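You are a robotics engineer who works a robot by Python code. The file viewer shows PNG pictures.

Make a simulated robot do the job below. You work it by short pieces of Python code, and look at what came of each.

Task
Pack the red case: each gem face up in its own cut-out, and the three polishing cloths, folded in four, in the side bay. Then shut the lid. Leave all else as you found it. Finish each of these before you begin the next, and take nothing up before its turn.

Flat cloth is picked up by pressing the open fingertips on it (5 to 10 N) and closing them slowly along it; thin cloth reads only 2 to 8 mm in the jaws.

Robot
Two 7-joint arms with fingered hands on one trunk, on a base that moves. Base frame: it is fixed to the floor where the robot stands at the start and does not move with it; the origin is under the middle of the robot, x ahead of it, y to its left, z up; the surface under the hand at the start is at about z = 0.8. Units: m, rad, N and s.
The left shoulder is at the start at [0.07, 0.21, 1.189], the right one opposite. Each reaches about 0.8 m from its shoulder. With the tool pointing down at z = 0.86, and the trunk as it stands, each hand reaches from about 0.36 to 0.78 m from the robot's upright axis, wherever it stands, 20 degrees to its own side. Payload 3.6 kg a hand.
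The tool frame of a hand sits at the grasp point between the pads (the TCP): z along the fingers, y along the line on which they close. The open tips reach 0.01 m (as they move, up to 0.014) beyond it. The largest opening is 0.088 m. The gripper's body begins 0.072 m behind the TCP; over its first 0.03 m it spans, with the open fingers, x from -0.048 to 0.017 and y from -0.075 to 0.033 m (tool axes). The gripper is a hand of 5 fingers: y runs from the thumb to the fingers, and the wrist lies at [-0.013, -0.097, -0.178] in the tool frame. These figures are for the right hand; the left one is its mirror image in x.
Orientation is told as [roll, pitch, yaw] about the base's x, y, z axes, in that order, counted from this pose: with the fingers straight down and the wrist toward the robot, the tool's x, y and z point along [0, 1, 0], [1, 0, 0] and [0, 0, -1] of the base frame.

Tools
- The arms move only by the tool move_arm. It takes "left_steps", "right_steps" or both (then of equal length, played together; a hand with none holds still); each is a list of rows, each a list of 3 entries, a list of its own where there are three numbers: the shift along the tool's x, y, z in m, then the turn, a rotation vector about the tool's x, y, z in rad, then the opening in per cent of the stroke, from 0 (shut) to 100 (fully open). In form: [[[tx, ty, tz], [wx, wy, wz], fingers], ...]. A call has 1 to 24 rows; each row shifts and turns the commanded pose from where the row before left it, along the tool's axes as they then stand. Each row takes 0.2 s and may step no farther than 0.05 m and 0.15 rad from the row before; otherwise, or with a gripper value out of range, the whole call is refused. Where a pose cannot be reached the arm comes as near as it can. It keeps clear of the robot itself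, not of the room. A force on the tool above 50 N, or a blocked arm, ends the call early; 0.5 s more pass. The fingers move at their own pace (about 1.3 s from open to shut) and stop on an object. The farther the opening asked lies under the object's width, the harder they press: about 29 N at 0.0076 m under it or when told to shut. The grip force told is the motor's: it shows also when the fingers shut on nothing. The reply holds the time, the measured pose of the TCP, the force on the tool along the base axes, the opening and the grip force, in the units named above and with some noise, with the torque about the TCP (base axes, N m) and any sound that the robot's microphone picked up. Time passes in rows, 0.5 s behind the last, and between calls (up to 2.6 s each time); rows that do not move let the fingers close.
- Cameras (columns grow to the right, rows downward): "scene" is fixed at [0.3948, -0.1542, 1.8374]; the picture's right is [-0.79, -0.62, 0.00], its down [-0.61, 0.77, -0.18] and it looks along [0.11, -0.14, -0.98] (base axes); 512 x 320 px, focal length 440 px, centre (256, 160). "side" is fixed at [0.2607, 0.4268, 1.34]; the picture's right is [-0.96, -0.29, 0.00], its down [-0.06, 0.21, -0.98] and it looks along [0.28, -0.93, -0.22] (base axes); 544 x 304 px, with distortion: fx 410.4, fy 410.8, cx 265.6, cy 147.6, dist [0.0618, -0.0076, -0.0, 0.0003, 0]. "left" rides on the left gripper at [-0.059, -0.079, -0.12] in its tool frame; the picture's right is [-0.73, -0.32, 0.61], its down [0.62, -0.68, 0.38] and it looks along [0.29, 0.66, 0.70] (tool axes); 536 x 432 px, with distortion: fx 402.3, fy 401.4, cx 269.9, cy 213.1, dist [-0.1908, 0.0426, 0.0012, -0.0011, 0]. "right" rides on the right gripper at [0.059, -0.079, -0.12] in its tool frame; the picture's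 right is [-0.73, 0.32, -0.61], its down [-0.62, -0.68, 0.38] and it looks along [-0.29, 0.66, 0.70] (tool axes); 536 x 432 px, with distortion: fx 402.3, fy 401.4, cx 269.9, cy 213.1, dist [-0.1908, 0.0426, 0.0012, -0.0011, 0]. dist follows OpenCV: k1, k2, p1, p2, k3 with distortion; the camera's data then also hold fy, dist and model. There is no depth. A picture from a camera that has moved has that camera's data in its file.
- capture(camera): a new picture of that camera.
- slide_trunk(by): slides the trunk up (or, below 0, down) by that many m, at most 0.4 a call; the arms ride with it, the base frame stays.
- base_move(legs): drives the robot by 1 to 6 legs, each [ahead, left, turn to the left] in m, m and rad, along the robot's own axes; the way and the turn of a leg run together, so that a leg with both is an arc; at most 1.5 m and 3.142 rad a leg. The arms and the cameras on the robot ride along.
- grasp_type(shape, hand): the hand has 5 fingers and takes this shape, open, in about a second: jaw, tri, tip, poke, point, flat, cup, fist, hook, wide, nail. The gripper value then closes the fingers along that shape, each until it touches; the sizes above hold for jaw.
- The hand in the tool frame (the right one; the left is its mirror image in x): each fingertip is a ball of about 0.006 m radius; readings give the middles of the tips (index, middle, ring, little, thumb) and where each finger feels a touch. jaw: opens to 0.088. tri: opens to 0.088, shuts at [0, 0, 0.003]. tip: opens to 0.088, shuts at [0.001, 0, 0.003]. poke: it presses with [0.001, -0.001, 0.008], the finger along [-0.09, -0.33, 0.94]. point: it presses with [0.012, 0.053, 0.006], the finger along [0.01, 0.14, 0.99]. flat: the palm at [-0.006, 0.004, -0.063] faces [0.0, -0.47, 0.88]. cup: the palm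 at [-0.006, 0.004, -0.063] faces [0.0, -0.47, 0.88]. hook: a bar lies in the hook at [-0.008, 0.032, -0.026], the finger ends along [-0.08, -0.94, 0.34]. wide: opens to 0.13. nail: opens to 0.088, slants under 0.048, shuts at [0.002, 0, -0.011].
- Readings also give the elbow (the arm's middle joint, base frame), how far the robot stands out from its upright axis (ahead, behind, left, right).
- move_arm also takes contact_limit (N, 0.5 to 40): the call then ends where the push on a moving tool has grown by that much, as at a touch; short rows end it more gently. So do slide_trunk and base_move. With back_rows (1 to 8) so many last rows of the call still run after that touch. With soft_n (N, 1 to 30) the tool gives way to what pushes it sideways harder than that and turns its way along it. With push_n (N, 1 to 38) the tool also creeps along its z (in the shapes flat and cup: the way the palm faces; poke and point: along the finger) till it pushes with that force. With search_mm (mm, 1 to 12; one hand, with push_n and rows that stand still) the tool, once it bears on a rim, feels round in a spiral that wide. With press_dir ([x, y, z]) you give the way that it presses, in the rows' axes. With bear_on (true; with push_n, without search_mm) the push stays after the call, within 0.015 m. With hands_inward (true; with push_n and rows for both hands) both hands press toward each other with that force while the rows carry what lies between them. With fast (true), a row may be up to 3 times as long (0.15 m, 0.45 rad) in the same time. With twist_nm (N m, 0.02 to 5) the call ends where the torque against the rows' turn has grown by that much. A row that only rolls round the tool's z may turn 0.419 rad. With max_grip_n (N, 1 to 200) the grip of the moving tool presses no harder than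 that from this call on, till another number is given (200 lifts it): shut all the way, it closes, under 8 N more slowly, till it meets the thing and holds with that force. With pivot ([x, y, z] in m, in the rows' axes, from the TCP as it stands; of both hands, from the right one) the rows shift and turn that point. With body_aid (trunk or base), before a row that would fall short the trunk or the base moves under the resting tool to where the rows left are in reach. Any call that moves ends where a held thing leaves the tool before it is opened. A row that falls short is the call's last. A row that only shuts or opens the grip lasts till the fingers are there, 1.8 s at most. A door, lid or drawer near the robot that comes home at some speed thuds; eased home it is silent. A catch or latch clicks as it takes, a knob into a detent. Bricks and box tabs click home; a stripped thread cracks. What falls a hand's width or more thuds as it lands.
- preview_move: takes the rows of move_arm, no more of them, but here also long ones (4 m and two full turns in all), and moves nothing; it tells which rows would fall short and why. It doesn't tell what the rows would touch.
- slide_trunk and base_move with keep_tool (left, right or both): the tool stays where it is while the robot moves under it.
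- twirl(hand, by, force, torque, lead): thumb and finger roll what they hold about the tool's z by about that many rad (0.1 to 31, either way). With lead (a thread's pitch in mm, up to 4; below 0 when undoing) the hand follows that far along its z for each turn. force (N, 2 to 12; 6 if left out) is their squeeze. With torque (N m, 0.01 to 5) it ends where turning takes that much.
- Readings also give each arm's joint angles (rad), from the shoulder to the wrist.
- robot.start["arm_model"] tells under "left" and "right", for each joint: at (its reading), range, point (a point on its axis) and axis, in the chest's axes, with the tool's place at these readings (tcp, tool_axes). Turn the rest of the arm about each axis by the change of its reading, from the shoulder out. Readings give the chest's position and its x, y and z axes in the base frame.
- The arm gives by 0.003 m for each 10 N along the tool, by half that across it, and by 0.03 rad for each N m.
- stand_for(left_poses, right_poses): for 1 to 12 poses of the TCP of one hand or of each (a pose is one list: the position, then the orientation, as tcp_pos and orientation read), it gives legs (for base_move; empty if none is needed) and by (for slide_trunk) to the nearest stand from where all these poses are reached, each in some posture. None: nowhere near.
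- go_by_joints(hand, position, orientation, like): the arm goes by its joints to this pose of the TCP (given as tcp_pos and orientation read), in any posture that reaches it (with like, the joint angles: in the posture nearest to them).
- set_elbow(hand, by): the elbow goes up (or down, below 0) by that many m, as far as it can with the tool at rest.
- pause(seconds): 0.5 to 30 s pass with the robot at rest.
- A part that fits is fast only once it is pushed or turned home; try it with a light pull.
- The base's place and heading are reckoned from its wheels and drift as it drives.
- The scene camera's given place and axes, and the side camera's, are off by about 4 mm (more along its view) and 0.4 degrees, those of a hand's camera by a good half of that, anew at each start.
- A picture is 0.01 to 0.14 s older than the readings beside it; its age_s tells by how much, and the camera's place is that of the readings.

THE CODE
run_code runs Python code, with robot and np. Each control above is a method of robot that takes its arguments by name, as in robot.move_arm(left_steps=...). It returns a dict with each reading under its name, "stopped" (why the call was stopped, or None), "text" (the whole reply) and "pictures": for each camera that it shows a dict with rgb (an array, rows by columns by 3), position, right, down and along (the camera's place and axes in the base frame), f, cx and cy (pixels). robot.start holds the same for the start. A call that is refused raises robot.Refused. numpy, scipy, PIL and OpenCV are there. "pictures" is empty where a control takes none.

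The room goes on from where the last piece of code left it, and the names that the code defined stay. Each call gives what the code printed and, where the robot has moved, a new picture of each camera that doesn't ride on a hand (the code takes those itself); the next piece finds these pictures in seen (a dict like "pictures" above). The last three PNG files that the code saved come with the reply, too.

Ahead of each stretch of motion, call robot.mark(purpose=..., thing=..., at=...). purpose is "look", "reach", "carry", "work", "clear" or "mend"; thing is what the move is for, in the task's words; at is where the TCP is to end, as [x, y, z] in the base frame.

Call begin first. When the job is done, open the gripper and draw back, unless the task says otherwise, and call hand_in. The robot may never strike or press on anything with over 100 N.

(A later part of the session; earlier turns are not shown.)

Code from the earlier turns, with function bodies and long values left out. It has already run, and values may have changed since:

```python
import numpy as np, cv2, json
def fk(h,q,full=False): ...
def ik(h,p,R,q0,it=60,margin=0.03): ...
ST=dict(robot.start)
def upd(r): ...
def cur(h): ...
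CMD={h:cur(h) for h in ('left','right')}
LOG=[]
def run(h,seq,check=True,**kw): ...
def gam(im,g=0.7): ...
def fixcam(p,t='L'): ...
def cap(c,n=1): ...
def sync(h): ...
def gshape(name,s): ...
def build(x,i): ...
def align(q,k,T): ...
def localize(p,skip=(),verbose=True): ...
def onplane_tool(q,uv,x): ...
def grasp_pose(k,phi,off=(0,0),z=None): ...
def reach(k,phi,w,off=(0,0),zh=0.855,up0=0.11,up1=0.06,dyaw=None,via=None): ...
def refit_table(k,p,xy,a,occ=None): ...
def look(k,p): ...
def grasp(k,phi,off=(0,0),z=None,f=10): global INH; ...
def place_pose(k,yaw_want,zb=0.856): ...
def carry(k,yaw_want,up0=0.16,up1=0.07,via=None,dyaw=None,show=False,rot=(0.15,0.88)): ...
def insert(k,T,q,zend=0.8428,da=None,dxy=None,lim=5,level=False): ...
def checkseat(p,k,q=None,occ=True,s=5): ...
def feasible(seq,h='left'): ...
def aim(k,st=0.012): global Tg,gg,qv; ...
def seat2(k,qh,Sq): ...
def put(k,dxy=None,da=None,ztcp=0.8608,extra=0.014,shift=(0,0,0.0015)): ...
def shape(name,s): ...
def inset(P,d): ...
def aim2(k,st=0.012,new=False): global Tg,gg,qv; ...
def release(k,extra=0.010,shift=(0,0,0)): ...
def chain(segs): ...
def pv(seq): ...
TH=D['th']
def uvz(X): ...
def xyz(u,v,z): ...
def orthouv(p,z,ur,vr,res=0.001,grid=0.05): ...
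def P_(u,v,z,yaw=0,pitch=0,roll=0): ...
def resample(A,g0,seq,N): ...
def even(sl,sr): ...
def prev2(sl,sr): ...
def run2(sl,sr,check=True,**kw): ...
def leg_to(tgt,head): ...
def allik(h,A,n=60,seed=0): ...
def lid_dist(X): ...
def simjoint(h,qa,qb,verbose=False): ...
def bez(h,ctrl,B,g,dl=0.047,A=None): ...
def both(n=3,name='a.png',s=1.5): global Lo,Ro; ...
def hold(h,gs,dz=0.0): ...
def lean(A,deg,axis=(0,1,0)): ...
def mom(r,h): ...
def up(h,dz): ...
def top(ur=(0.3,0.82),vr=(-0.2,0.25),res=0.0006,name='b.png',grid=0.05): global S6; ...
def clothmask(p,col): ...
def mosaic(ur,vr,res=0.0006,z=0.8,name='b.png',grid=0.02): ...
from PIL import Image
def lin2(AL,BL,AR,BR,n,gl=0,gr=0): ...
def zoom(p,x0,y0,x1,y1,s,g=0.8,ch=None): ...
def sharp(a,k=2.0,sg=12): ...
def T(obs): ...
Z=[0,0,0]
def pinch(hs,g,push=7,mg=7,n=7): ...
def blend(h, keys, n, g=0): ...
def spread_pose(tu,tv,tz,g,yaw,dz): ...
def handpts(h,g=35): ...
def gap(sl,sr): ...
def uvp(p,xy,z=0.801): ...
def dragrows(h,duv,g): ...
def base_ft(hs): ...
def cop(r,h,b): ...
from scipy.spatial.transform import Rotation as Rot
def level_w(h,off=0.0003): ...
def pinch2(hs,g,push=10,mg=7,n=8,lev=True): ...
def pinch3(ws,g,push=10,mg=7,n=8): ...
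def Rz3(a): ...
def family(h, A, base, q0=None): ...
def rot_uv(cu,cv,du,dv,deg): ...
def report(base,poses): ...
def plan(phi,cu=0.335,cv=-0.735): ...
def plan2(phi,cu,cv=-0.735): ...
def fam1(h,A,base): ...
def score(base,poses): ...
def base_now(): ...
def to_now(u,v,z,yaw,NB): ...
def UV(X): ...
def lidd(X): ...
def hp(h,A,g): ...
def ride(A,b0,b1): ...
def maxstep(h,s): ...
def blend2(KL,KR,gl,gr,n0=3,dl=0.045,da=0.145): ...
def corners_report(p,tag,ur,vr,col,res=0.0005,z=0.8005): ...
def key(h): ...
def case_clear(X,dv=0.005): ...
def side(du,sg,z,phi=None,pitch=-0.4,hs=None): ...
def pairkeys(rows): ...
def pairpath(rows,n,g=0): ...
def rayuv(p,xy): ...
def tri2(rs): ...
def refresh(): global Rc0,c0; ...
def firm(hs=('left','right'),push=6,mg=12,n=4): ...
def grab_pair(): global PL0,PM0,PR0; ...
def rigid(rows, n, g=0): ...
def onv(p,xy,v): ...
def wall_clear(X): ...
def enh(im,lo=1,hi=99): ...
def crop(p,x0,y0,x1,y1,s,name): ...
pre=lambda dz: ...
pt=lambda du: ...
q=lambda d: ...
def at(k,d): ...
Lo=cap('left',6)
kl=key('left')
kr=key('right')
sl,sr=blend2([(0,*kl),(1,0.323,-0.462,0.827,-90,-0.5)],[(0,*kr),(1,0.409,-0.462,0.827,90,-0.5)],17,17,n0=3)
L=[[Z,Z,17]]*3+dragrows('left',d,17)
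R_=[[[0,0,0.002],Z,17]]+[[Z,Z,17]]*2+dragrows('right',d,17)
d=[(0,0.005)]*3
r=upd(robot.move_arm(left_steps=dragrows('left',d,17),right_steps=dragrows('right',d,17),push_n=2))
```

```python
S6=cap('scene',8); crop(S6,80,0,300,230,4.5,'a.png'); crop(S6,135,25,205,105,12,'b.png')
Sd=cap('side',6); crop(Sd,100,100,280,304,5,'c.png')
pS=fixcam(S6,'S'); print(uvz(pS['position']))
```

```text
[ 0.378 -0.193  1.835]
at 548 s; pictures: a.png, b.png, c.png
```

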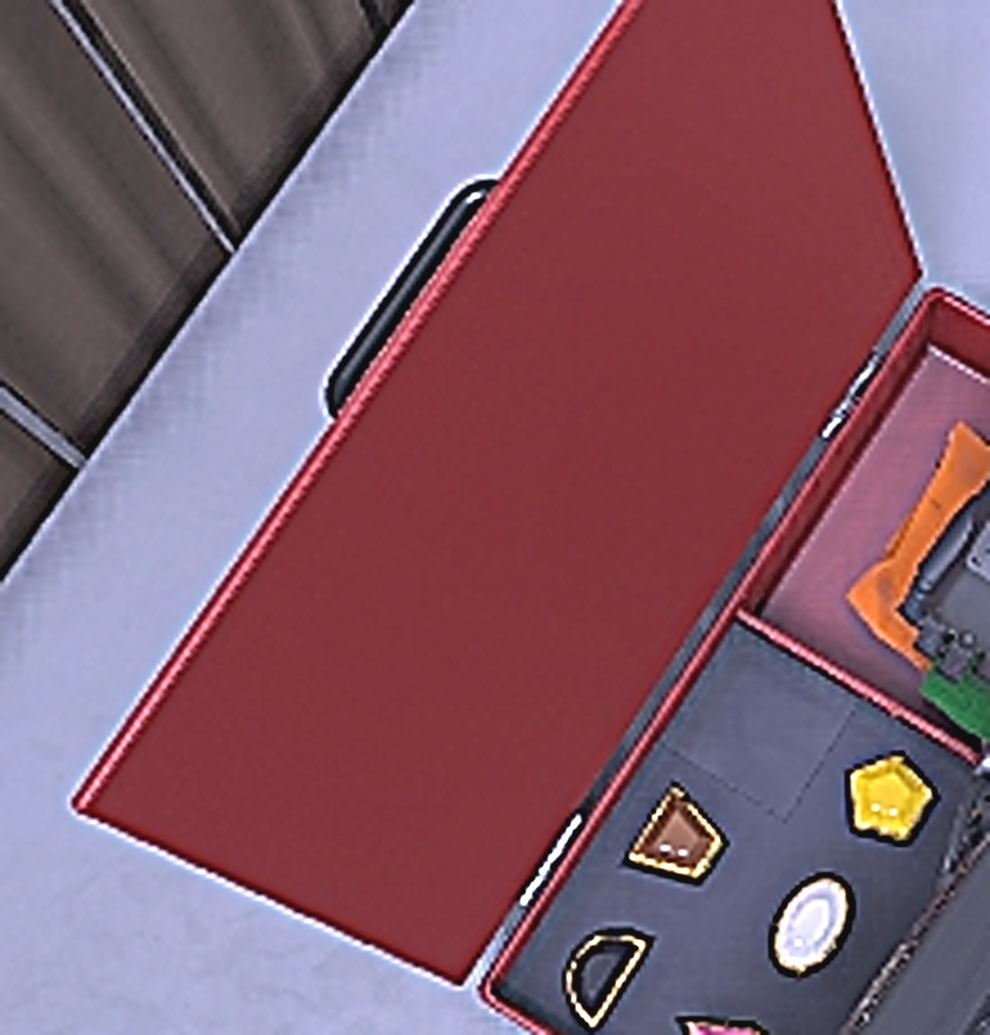

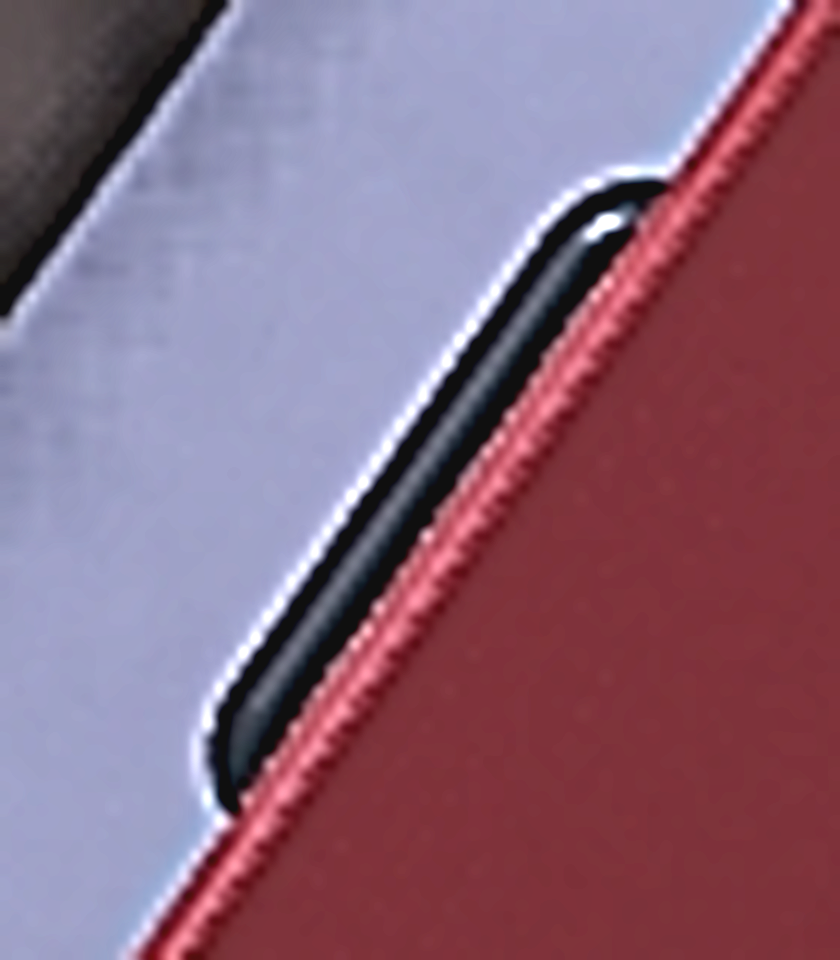

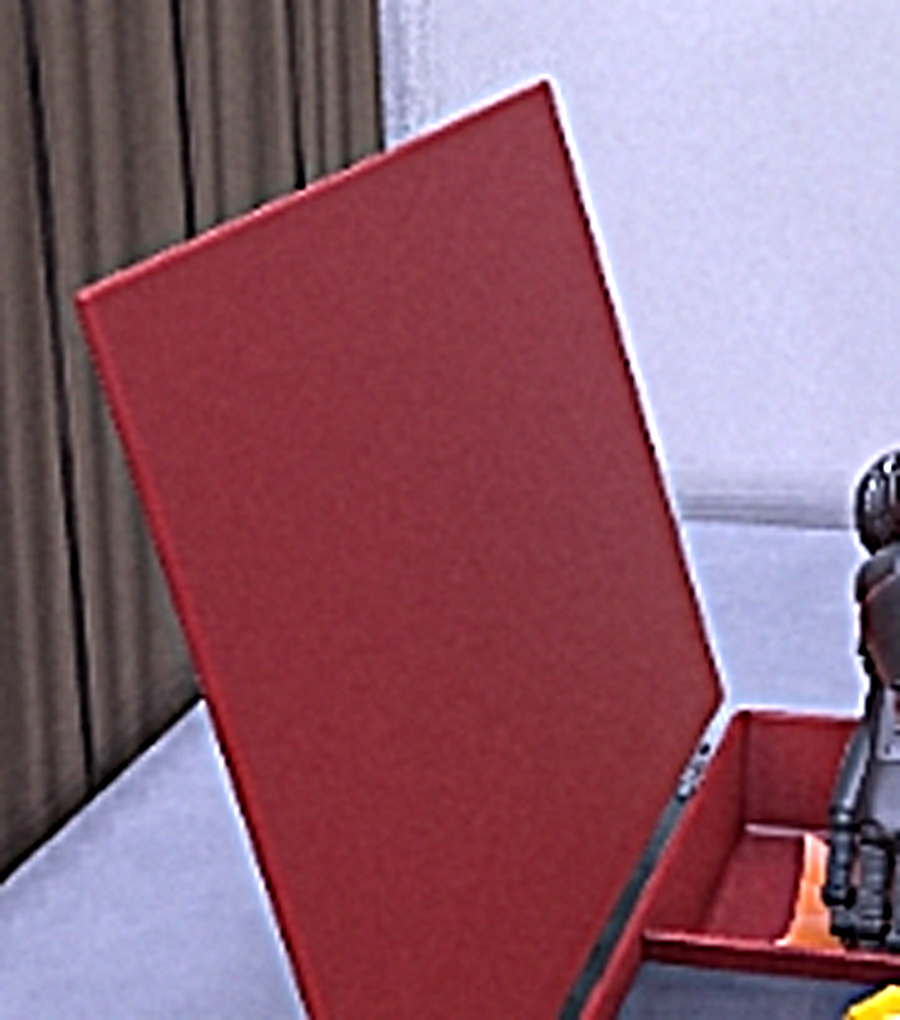

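```python
for nm,xy in [('end L',(135+238/12-0.5,25+750/12-0.5)),('end R',(135+610/12-0.5,25+215/12-0.5))]:
    o,d=rayuv(pS,xy); print(nm,[np.round(o+d*(z-o[2])/d[2],3).tolist() for z in (1.16,1.12,1.08,1.04,1.0)])
o,d=rayuv(pS,(80+78/4.5-0.5,803/4.5-0.5)); print('lid corner L',np.round(o+d*(-0.137-o[1])/d[1],3),[np.round(o+d*(z-o[2])/d[2],3).tolist() for z in (1.185,)])
print(tri2([(o,d),rayuv(Sd,(100+80/5-0.5,100+298/5-0.5))]))
print('side: top right corner',onv(Sd,(100+549/5-0.5,100+80/5-0.5),-0.565),'bottom right',onv(Sd,(100+724/5-0.5,100+695/5-0.5),-0.565))
for xy in [(80+550/4.5,850/4.5),(80+850/4.5,395/4.5)]: print('hinge',uvp(pS,(xy[0]-0.5,xy[1]-0.5),0.871))
```

```text
end L [[0.643, -0.304, 1.16], [0.659, -0.311, 1.12], [0.675, -0.318, 1.08], [0.691, -0.324, 1.04], [0.706, -0.331, 1.0]]
end R [[0.643, -0.394, 1.16], [0.659, -0.406, 1.12], [0.675, -0.418, 1.08], [0.69, -0.43, 1.04], [0.706, -0.442, 1.0]]
lid corner L [ 0.628 -0.137  1.181] [[0.627, -0.137, 1.185]]
(array([ 0.624, -0.138,  1.192]), [0.0001, 0.0001])
side: top right corner [ 0.62  -0.565  1.195] bottom right [ 0.536 -0.565  0.877]
hinge [ 0.537 -0.214  0.871]
hinge [ 0.535 -0.49   0.871]
at 548 s; pictures: none, as the robot has not moved
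```

```python
HU,HZ=0.535,0.872
RT=Rz3(TH)
def lidpose(h,th,r=0.27,t=0,psi=0,ins=0.02,off=0.0035,dv=0.005):
    th,t,psi=np.radians([th,t,psi]); e=np.array([-np.cos(th),0,np.sin(th)]); n=np.array([np.sin(th),0,np.cos(th)])
    sg=1 if h=='right' else -1; z0=np.array([0,sg,0.])*np.cos(psi)+e*np.sin(psi)
    z=z0*np.cos(t)-n*np.sin(t); y=n*np.cos(t)+z0*np.sin(t); x=np.cross(y,z)
    v=(-0.565 if h=='right' else -0.137)+dv+sg*ins
    p=np.array([HU,v,HZ])+r*e+off*n
    return (RT@p,RT@np.c_[x,y,z])
def handle_uz(th,r=0.298,o=0.029):
    th=np.radians(th); return HU-r*np.cos(th)+o*np.sin(th), HZ+r*np.sin(th)+o*np.cos(th)
def fam_any(h,A,base,dz=0,seeds=None):
    pb=np.array(xyz(base[0],base[1],0)); Rb=Rz3(TH+np.radians(base[2])); c=pb+np.array([0,0,1.192+dz])
    p=Rb.T@(A[0]-c); R=Rb.T@A[1]; out=[]; rng=np.array(robot.start['arm_model'][h]['range'])
    for q in (seeds or [[q1,0.6,q3,1.5,q5,q6,0.3] for q1,q3 in ((0.4,-0.4),(0.9,-1.0),(1.5,-1.7)) for q5,q6 in ((1.1,-0.8),(2.2,-0.8),(0,-0.8))]):
        q,ok=ik(h,p,R,np.array(q,float),60)
        if ok:
            e=fk(h,q,full=True)[2][3]; out.append(np.r_[q,uvz(c+Rb@e),np.minimum(q-rng[:,0],rng[:,1]-q).min()])
    return np.array(out)
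def rep(base,poses,dz=0):
    print('base',base,'dz',dz)
    for nm,h,A in poses:
        o=fam_any(h,A,base,dz)
        if len(o)==0: print('  ',nm,'NONE'); continue
        o2=o[o[:,5]<0.1]; o2=o2 if len(o2) else o
        print('  ',nm,len(o),np.round(o2[np.argmax(o2[:,10])],2))
def lidplan(hs,hh):
    P=[('start',hs,lidpose(hs,106,t=-20)),('mid',hs,lidpose(hs,65,t=-5,psi=-5)),('end',hs,lidpose(hs,22,t=12,psi=-15)),('out',hs,lidpose(hs,22,t=12,psi=-15,ins=-0.04))]
    for th in (22,0):
        u,z=handle_uz(th); P.append(('handle%d'%th,hh,P_(u,-0.346,z)))
    u,z=handle_uz(22); P.append(('above',hh,P_(u-0.02,-0.346,z+0.06)))
    return P
rep((-0.15,-0.35,0),lidplan('right','left')); rep((-0.13,-0.42,0),lidplan('right','left')); rep((-0.14,-0.40,-10),lidplan('right','left'))
```

```text
base (-0.15, -0.35, 0) dz 0
   start 9 [ 1.25  0.61 -0.97  0.96  1.85 -0.54  0.98  0.18 -0.72  1.12  0.87]
   mid 9 [ 0.43  0.66 -0.15  1.67  2.14 -0.66 -0.02  0.05 -0.74  0.98  0.72]
   end 9 [-0.05  0.67 -0.04  1.72  2.57 -1.05 -1.31 -0.06 -0.75  0.95  0.29]
   out 9 [-0.04  0.75  0.01  1.58  2.67 -1.2  -1.34 -0.06 -0.77  0.97  0.19]
   handle22 9 [ 2.17  0.24 -2.11  2.21  1.18 -1.17  2.06  0.18 -0.09  1.35  0.25]
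   handle0 8 [ 1.83  0.16 -2.21  2.23  0.82 -1.32  2.29  0.22 -0.11  1.25  0.09]
   above 9 [ 2.36  0.27 -2.05  2.25  1.4  -1.15  1.98  0.14 -0.08  1.4   0.26]
base (-0.13, -0.42, 0) dz 0
   start 9 [ 1.47  0.66 -1.5   1.19  1.79 -0.23  1.42  0.2  -0.8   1.17  1.07]
   mid 9 [ 0.37  0.47 -0.13  1.84  1.75 -0.62  0.24  0.06 -0.77  0.94  0.67]
   end 9 [-0.09  0.58 -0.12  1.89  2.44 -0.89 -1.29 -0.06 -0.79  0.93  0.42]
   out 9 [-0.13  0.67 -0.02  1.8   2.57 -1.02 -1.32 -0.06 -0.82  0.95  0.3 ]
   handle22 9 [ 2.17  0.51 -2.15  2.42  1.07 -1.22  2.02  0.18 -0.08  1.33  0.09]
   handle0 8 [ 1.84  0.4  -2.3   2.44  0.66 -1.36  2.28  0.22 -0.11  1.25  0.06]
   above 9 [ 2.38  0.54 -2.08  2.46  1.32 -1.2   1.93  0.14 -0.07  1.38  0.05]
base (-0.14, -0.4, -10) dz 0
   start 9 [ 1.4   0.28 -1.25  0.78  2.05 -0.44  0.91  0.18 -0.73  1.15  0.68]
   mid 9 [ 0.61  0.44 -0.43  1.62  1.99 -0.59  0.05  0.05 -0.77  0.97  0.83]
   end 9 [ 0.18  0.52 -0.35  1.71  2.42 -0.96 -1.26 -0.06 -0.77  0.93  0.44]
   out 9 [ 0.19  0.6  -0.28  1.61  2.52 -1.09 -1.28 -0.06 -0.8   0.94  0.32]
   handle22 NONE
   handle0 NONE
   above NONE
at 548 s; pictures: none, as the robot has not moved
```

```python
from scipy.spatial.transform import Slerp
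from scipy.interpolate import PchipInterpolator as PC
def ppath(keys,n,g):
    # keys: (t,(p,R)); pchip in place, slerp in turn
    T=[k[0] for k in keys]; f=PC(T,np.array([k[1][0] for k in keys])); s=Slerp(T,Rot.from_matrix([k[1][1] for k in keys]))
    return [((f(t),s(t).as_matrix()),g) for t in np.linspace(T[0],T[-1],n+1)[1:]]
rep((-0.175,-0.37,0),lidplan('right','left'))
sync('left'); sync('right'); kl=key('left'); kr=key('right')
KL=[(0,*kl),(0.3,0.323,-0.435,0.85,-90,0),(0.7,0.331,-0.484,0.852,-90,8),(1,0.333,-0.488,0.829,-90,9)]
sl=blend('left',KL,9,17)
Rq=Slerp([0,1],Rot.from_matrix([CMD['right'][1],lidpose('right',106,t=-20)[1]]))
sr=ppath([(0,CMD['right']),(0.3,(xyz(0.412,-0.44,0.895),CMD['right'][1])),(0.65,(xyz(0.425,-0.53,0.955),Rq(0.14).as_matrix())),(1,(xyz(0.44,-0.63,0.99),Rq(0.33).as_matrix()))],9,45)
sr=[(A,17 if i<2 else 45) for i,(A,g) in enumerate(sr)]
print(maxstep('left',sl),maxstep('right',sr),gap(sl,sr))
print([round(float(wall_clear(hp('left',A,g))),3) for A,g in sl],[round(float(wall_clear(hp('right',A,g))),3) for A,g in sr],[round(float(lidd(hp('right',A,g)).min()),3) for A,g in sr])
print(prev2(sl,sr)); print(np.round(fam_any('right',sr[-1][0],base_now())[:,7:],2))
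```

```text
base (-0.175, -0.37, 0) dz 0
   start 9 [ 1.27  0.44 -0.83  0.75  1.77 -0.61  0.88  0.17 -0.69  1.12  0.71]
   mid 9 [ 0.52  0.59 -0.21  1.58  2.1  -0.65 -0.02  0.05 -0.75  0.98  0.76]
   end 9 [ 0.06  0.62 -0.11  1.66  2.52 -1.03 -1.29 -0.06 -0.76  0.94  0.34]
   out 9 [ 0.06  0.71 -0.05  1.54  2.62 -1.17 -1.31 -0.06 -0.78  0.96  0.25]
   handle22 9 [ 2.17  0.31 -2.16  2.18  1.16 -1.12  1.97  0.15 -0.09  1.34  0.3 ]
   handle0 8 [ 1.77  0.31 -2.16  2.21  0.77 -1.32  2.14  0.19 -0.09  1.23  0.09]
   above 9 [ 2.35  0.34 -2.1   2.22  1.37 -1.12  1.89  0.12 -0.08  1.39  0.29]
(np.float64(0.019170795512854666), np.float64(0.05243594777935918)) (np.float64(0.04000812416740678), np.float64(0.1470521108323486)) [0.019 0.02  0.022 0.022 0.022 0.028 0.047 0.074 0.109]
[0.023, 0.024, 0.026, 0.039, 0.04, 0.026, 0.022, 0.019, 0.016] [0.027, 0.039, 0.055, 0.055, 0.056, 0.071, 0.088, 0.102, 0.12] [0.07, 0.077, 0.081, 0.081, 0.078, 0.075, 0.071, 0.067, 0.079]
['every row is in reach']
[[ 0.15 -0.82  1.07  0.03]
 [ 0.15 -0.82  1.07  0.04]
 [ 0.15 -0.82  1.07  0.03]
 [ 0.15 -0.82  1.07  0.05]
 [ 0.15 -0.82  1.08  0.07]
 [ 0.15 -0.83  1.09  0.11]
 [ 0.15 -0.84  1.12  0.23]
 [ 0.15 -0.84  1.12  0.24]
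 [ 0.15 -0.84  1.14  0.29]]
at 548 s; pictures: scene, side
```

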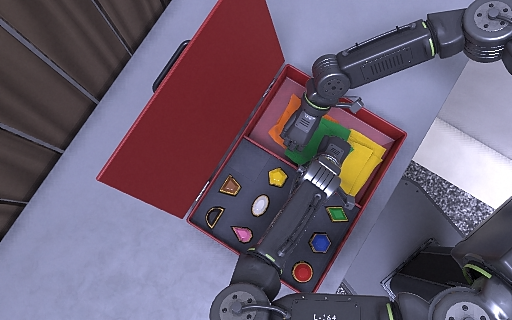

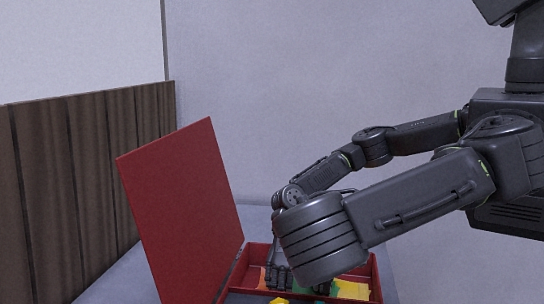

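```python
robot.mark(purpose='work',thing='green polishing cloth (nudge its last corner in)',at=list(map(float,xyz(0.333,-0.488,0.826))))
r=run2(sl,sr)
t=np.array(ST['left_fingertips']); A=cur('left'); print(np.round(UV(t@A[1].T+A[0]),4).tolist())
both(4); top((0.18,0.56),(-0.62,-0.32),0.0005,'b.png',0.02)
Image.fromarray(gam(orthouv(fixcam(Lo),0.818,(0.24,0.42),(-0.58,-0.38),0.00025,0.02))).save('c.png')
```

```text
left uvz [ 0.332 -0.488  0.829] err [-1.1 -0.1 -0.1] rpy [ -0.2   9.1 -83.7] F [0.1, -0.6, 0.3] w 0.0144 gf 0.0 elbow [ 0.359 -0.146  1.119] touch None
right uvz [ 0.439 -0.63   0.99 ] err [-0.9 -0.6 -0.2] rpy [ 29.  -16.3  59.2] F [0.7, 3.1, -0.9] w 0.0389 gf 0.0 elbow [ 0.148 -0.852  1.137] touch None
t 550.2 stop None ['stands out: [0.64, 0.27, 0.45, 0.42]']
[[0.3268, -0.5018, 0.8223], [0.3406, -0.5011, 0.8229], [0.3557, -0.5009, 0.8264], [0.3681, -0.5046, 0.8362], [0.3318, -0.4739, 0.8287]]
at 550 s; pictures: scene, side, a.png, b.png, c.png
```

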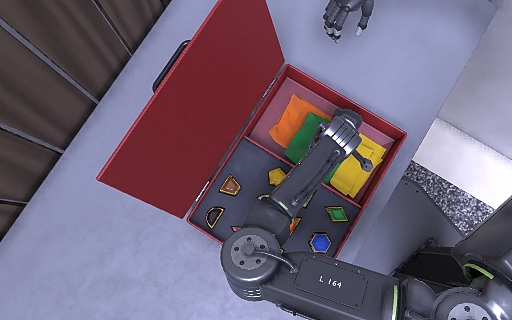

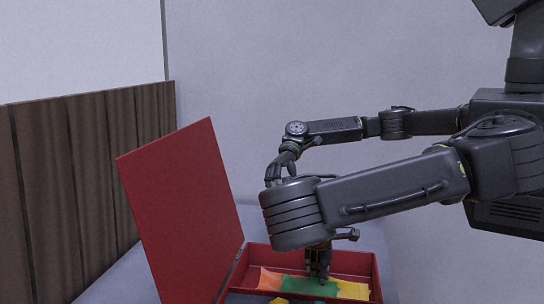

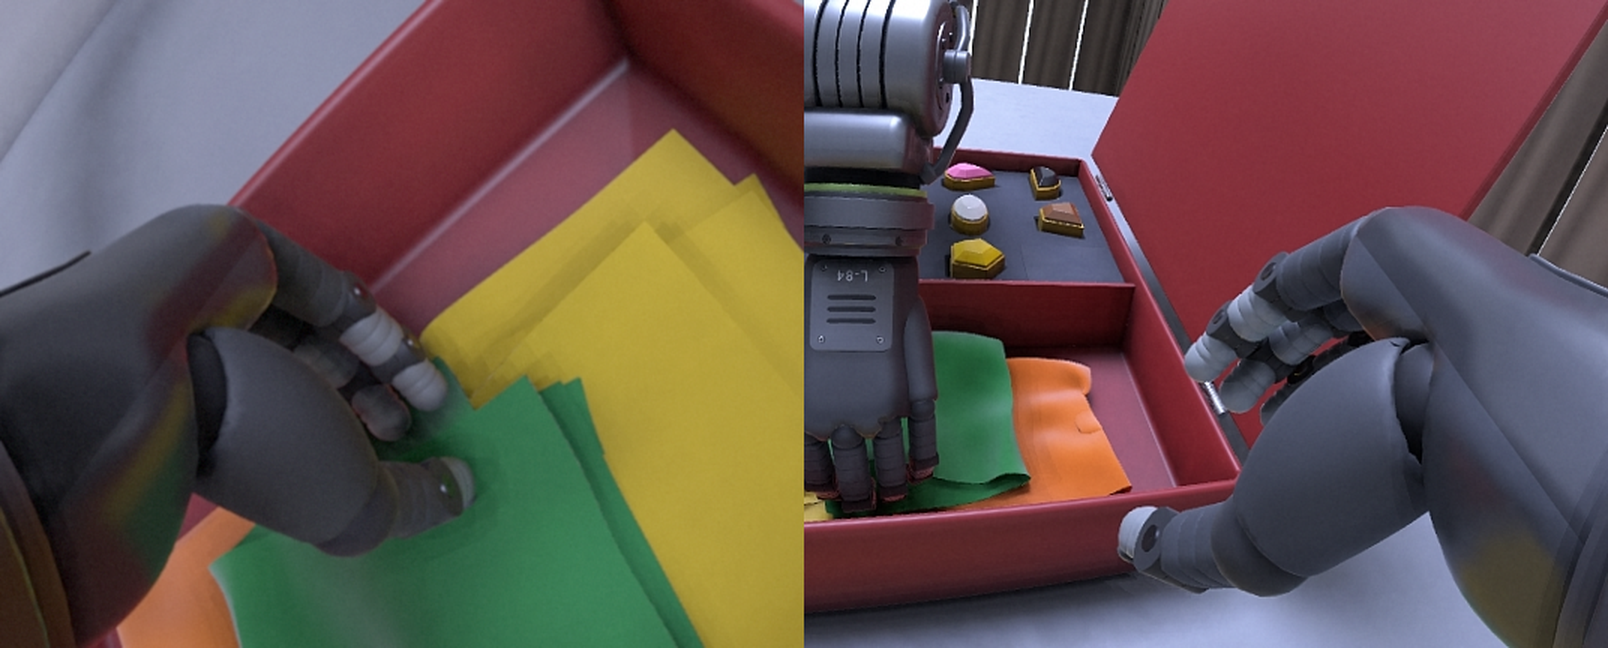

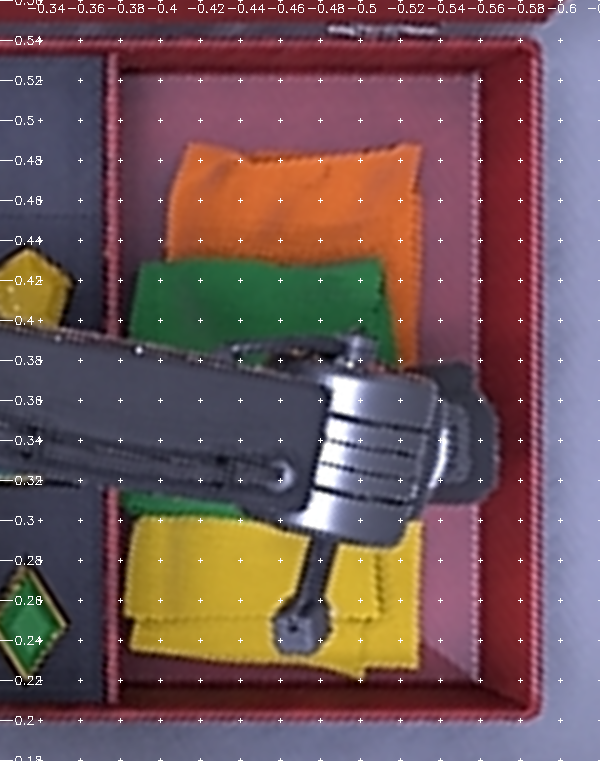

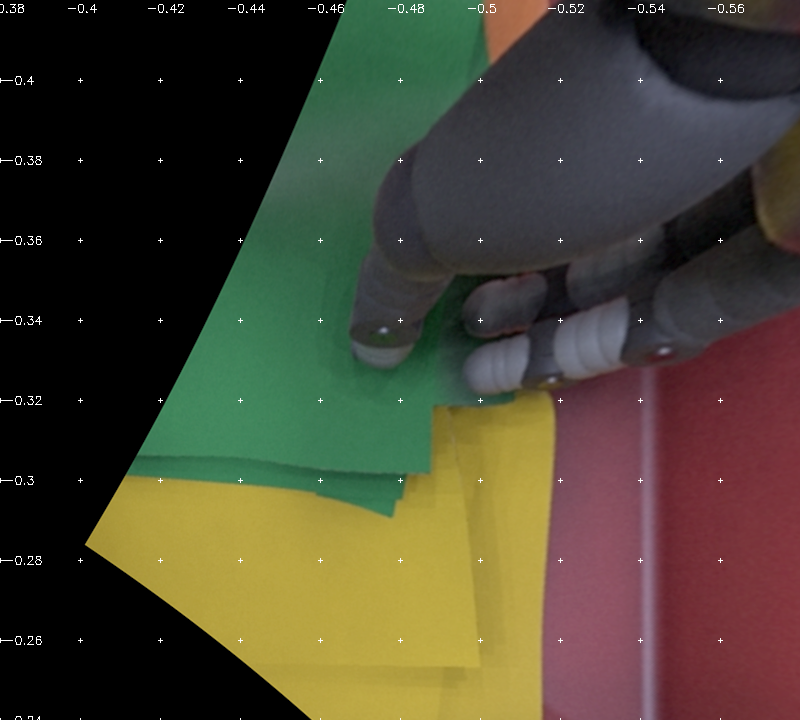

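```python
sync('left')
rows=[[[0,0,0.004],Z,17]]+[[Z,Z,17]]*3+dragrows('left',[(-0.004,0.0045)]*3,17)
r=upd(robot.move_arm(left_steps=rows,push_n=2.5,press_dir=list(map(float,cur('left')[1].T@[0,0,-1.0])))); sync('left'); print(r['stopped'],uvz(r['left_tcp_pos']),r['left_force'],r.get('left_touch'))
both(4); Image.fromarray(gam(orthouv(fixcam(Lo),0.818,(0.24,0.42),(-0.58,-0.38),0.00025,0.02))).save('c.png')
```

```text
None [ 0.32  -0.475  0.821] [0.5, -0.9, 0.8] None
at 552 s; pictures: scene, side, a.png, c.png
```

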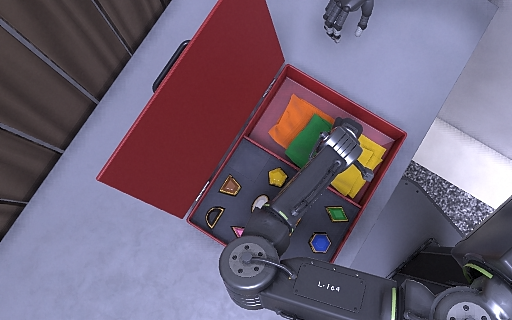

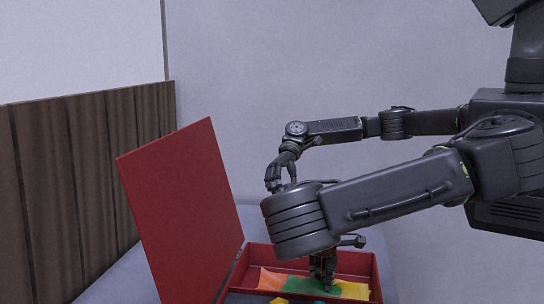

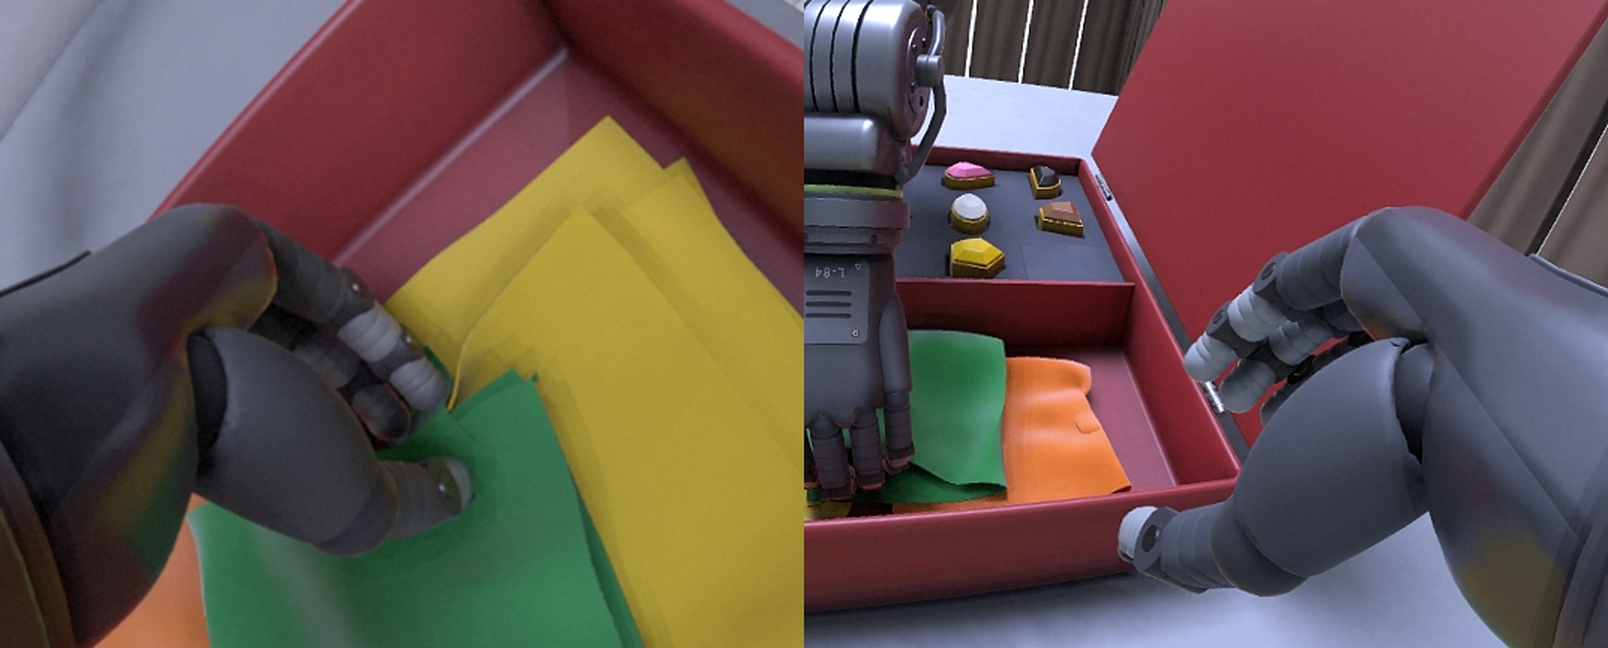

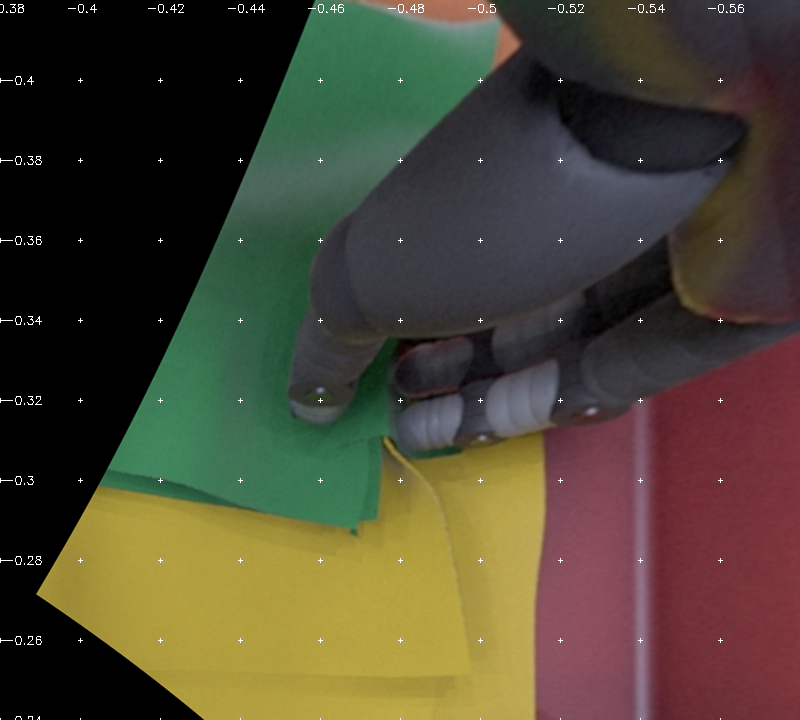

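```python
robot.mark(purpose='clear',thing='green polishing cloth',at=list(map(float,xyz(0.40,-0.24,1.0))))
sync('left'); kl=key('left')
sl=blend('left',[(0,*kl),(0.45,0.321,-0.474,0.858,-90,5),(1,0.33,-0.44,0.93,-82,0)],5,30)
r=run('left',sl)
both(4); top((0.18,0.56),(-0.62,-0.32),0.0005,'b.png',0.02)
Image.fromarray(gam(orthouv(fixcam(Lo),0.818,(0.2,0.44),(-0.58,-0.36),0.0003,0.02))).save('c.png')
```

```text
left t 554.0 pos [ 0.377 -0.4    0.93 ] rpy [  0.5  -0.2 -75.5] err mm [-0.3  0.3 -0.4] deg [-0.1 -0.6  0.1] F [0.1, -0.5, -0.7] w 0.025 gf 0.0 stop None
    ["left joints allow a turn about the tool's z of: [3.316, -0.873]"]
at 554 s; pictures: scene, side, a.png, b.png, c.png
```

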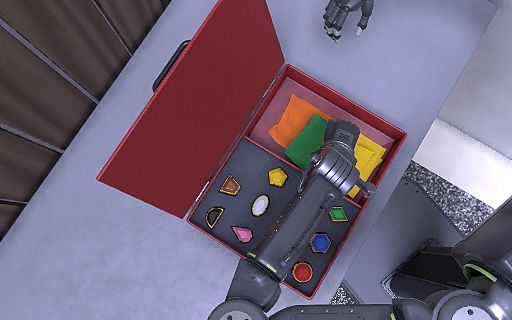

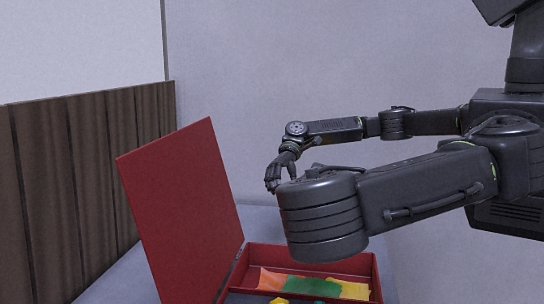

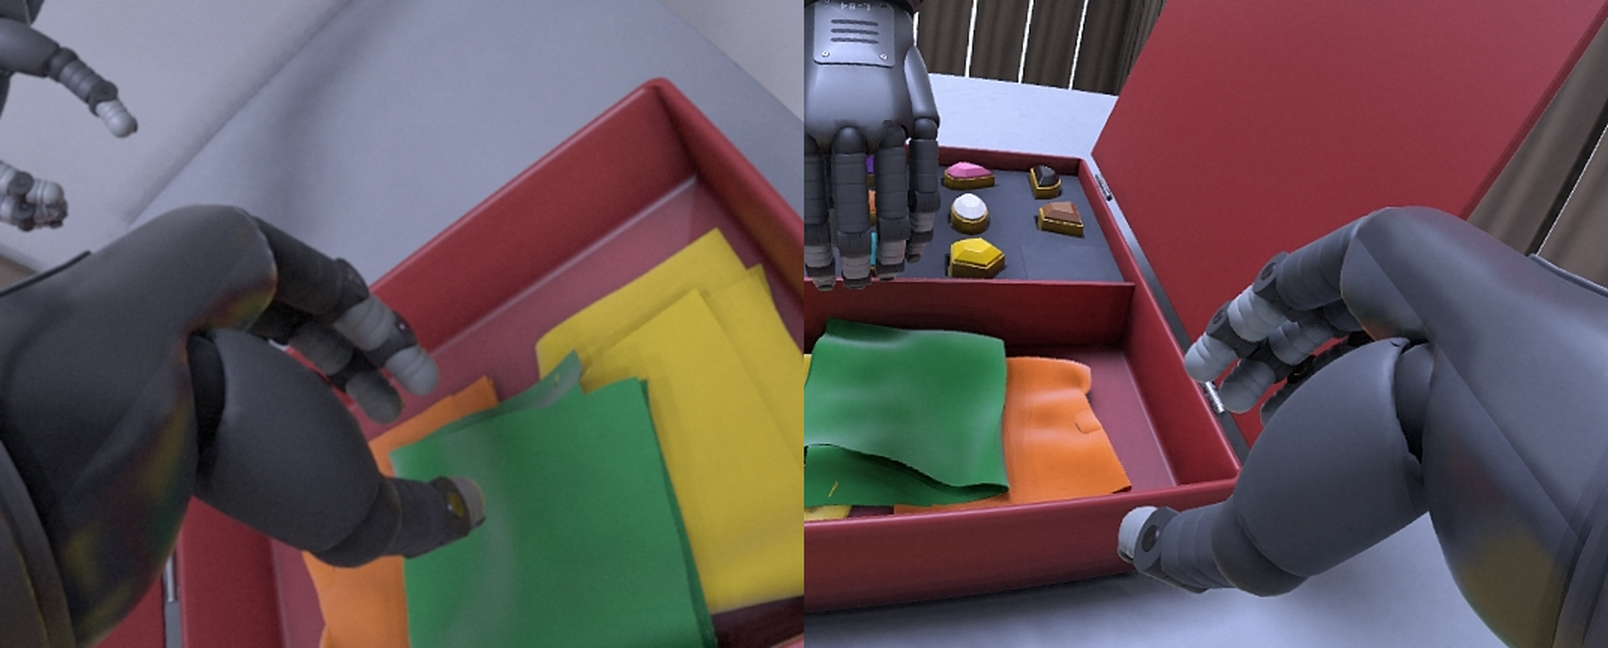

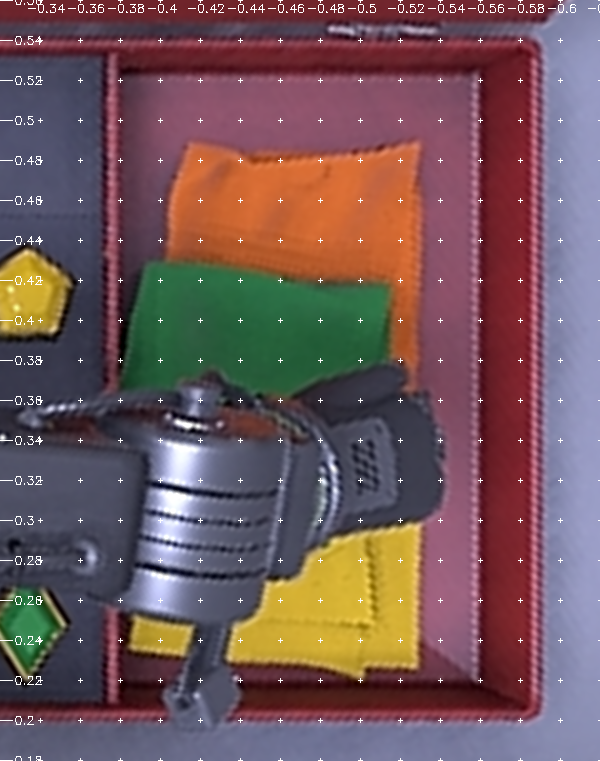

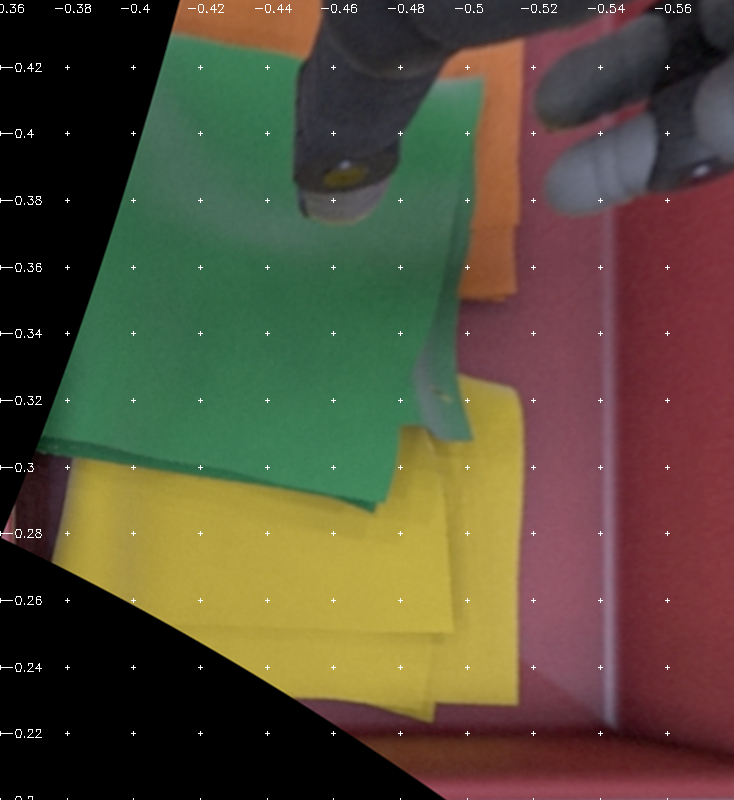

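```python
NB=(-0.175,-0.37,0.0)
b0=np.array(base_now()); kl=key('left')
Lp=to_now(0.25,-0.035,1.0,-22,NB); print(np.round(Lp,3))
KL=[(0,*kl),(0.5,0.37,-0.335,0.985,-62,0),(1,*Lp,0)]
sl=blend('left',KL,8,40)
print(maxstep('left',sl),[round(float(lidd(hp('left',A,g)).min()),3) for A,g in sl])
ok=True
for s in np.linspace(0,1,6):
    b=b0+(np.array(NB)-b0)*s; A=ride(CMD['right'],b0,b); B=ride(sl[-1][0],b0,b); e=ride((np.array(ST['right_elbow']),np.eye(3)),b0,b)[0]
    d1=float(lidd(hp('right',A,45)).min()); d2=float(lidd(hp('left',B,40)).min()); ok&=min(d1,d2)>0.03
    print(np.round(uvz(A[0]),3),round(d1,3),np.round(uvz(B[0]),3),round(d2,3),np.round(uvz(e),3))
print(np.round(fam_any('left',sl[-1][0],b0)[:,7:],2))
if ok:
    r=run('left',sl)
    if r and not r['stopped']:
        robot.mark(purpose='reach',thing='lid of the red case',at=list(map(float,lidpose('right',106,t=-20)[0])))
        leg=leg_to(xyz(NB[0],NB[1],0)[:2],TH+np.radians(NB[2])); print(leg)
        r=upd(robot.base_move(legs=[leg])); LOG.append(r['text']); sync('left'); sync('right'); refresh()
        print(r['stopped'],np.round(base_now(),3),uvz(ST['left_tcp_pos']),uvz(ST['right_tcp_pos']),uvz(ST['left_elbow']),uvz(ST['right_elbow']))
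        both(3); top((0.18,0.56),(-0.62,-0.10),0.0005,'b.png',0.05)
```

```text
[  0.447  -0.222   1.    -40.314]
(np.float64(0.03714682998774608), np.float64(0.09741067435784238)) [0.159, 0.152, 0.143, 0.131, 0.117, 0.1, 0.081, 0.059]
[ 0.44 -0.63  0.99] 0.079 [ 0.447 -0.222  1.   ] 0.059 [ 0.148 -0.852  1.137]
[ 0.431 -0.59   0.99 ] 0.072 [ 0.412 -0.182  1.   ] 0.094 [ 0.153 -0.83   1.137]
[ 0.419 -0.55   0.99 ] 0.082 [ 0.374 -0.144  1.   ] 0.13 [ 0.158 -0.807  1.137]
[ 0.405 -0.509  0.99 ] 0.094 [ 0.335 -0.106  1.   ] 0.174 [ 0.161 -0.782  1.137]
[ 0.39  -0.467  0.99 ] 0.109 [ 0.293 -0.07   1.   ] 0.225 [ 0.163 -0.755  1.137]
[ 0.372 -0.425  0.99 ] 0.124 [ 0.25  -0.035  1.   ] 0.279 [ 0.164 -0.727  1.137]
[[0.18 0.05 1.1  0.19]
 [0.18 0.06 1.22 0.3 ]
 [0.18 0.05 1.11 0.23]
 [0.18 0.06 1.2  0.3 ]
 [0.18 0.06 1.2  0.3 ]
 [0.18 0.06 1.21 0.3 ]
 [0.18 0.06 1.19 0.3 ]
 [0.18 0.06 1.18 0.3 ]
 [0.18 0.06 1.19 0.3 ]]
left t 556.3 pos [ 0.468 -0.17   1.001] rpy [  0.2  -0.4 -34.1] err mm [-1.2  0.7  0.6] deg [-0.  -0.5 -0.2] F [-0.2, -0.7, -0.6] w 0.0326 gf 0.2 stop None
    ["left joints allow a turn about the tool's z of: [1.396, -0.873]"]
[-0.11818043496699461, 0.017735528769104992, 0.31963657921327915]
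None [-0.176 -0.371  0.365] [ 0.241 -0.03   1.   ] [ 0.367 -0.42   0.989] [-0.109  0.146  1.193] [ 0.163 -0.724  1.137]
at 558 s; pictures: scene, side, a.png, b.png
```

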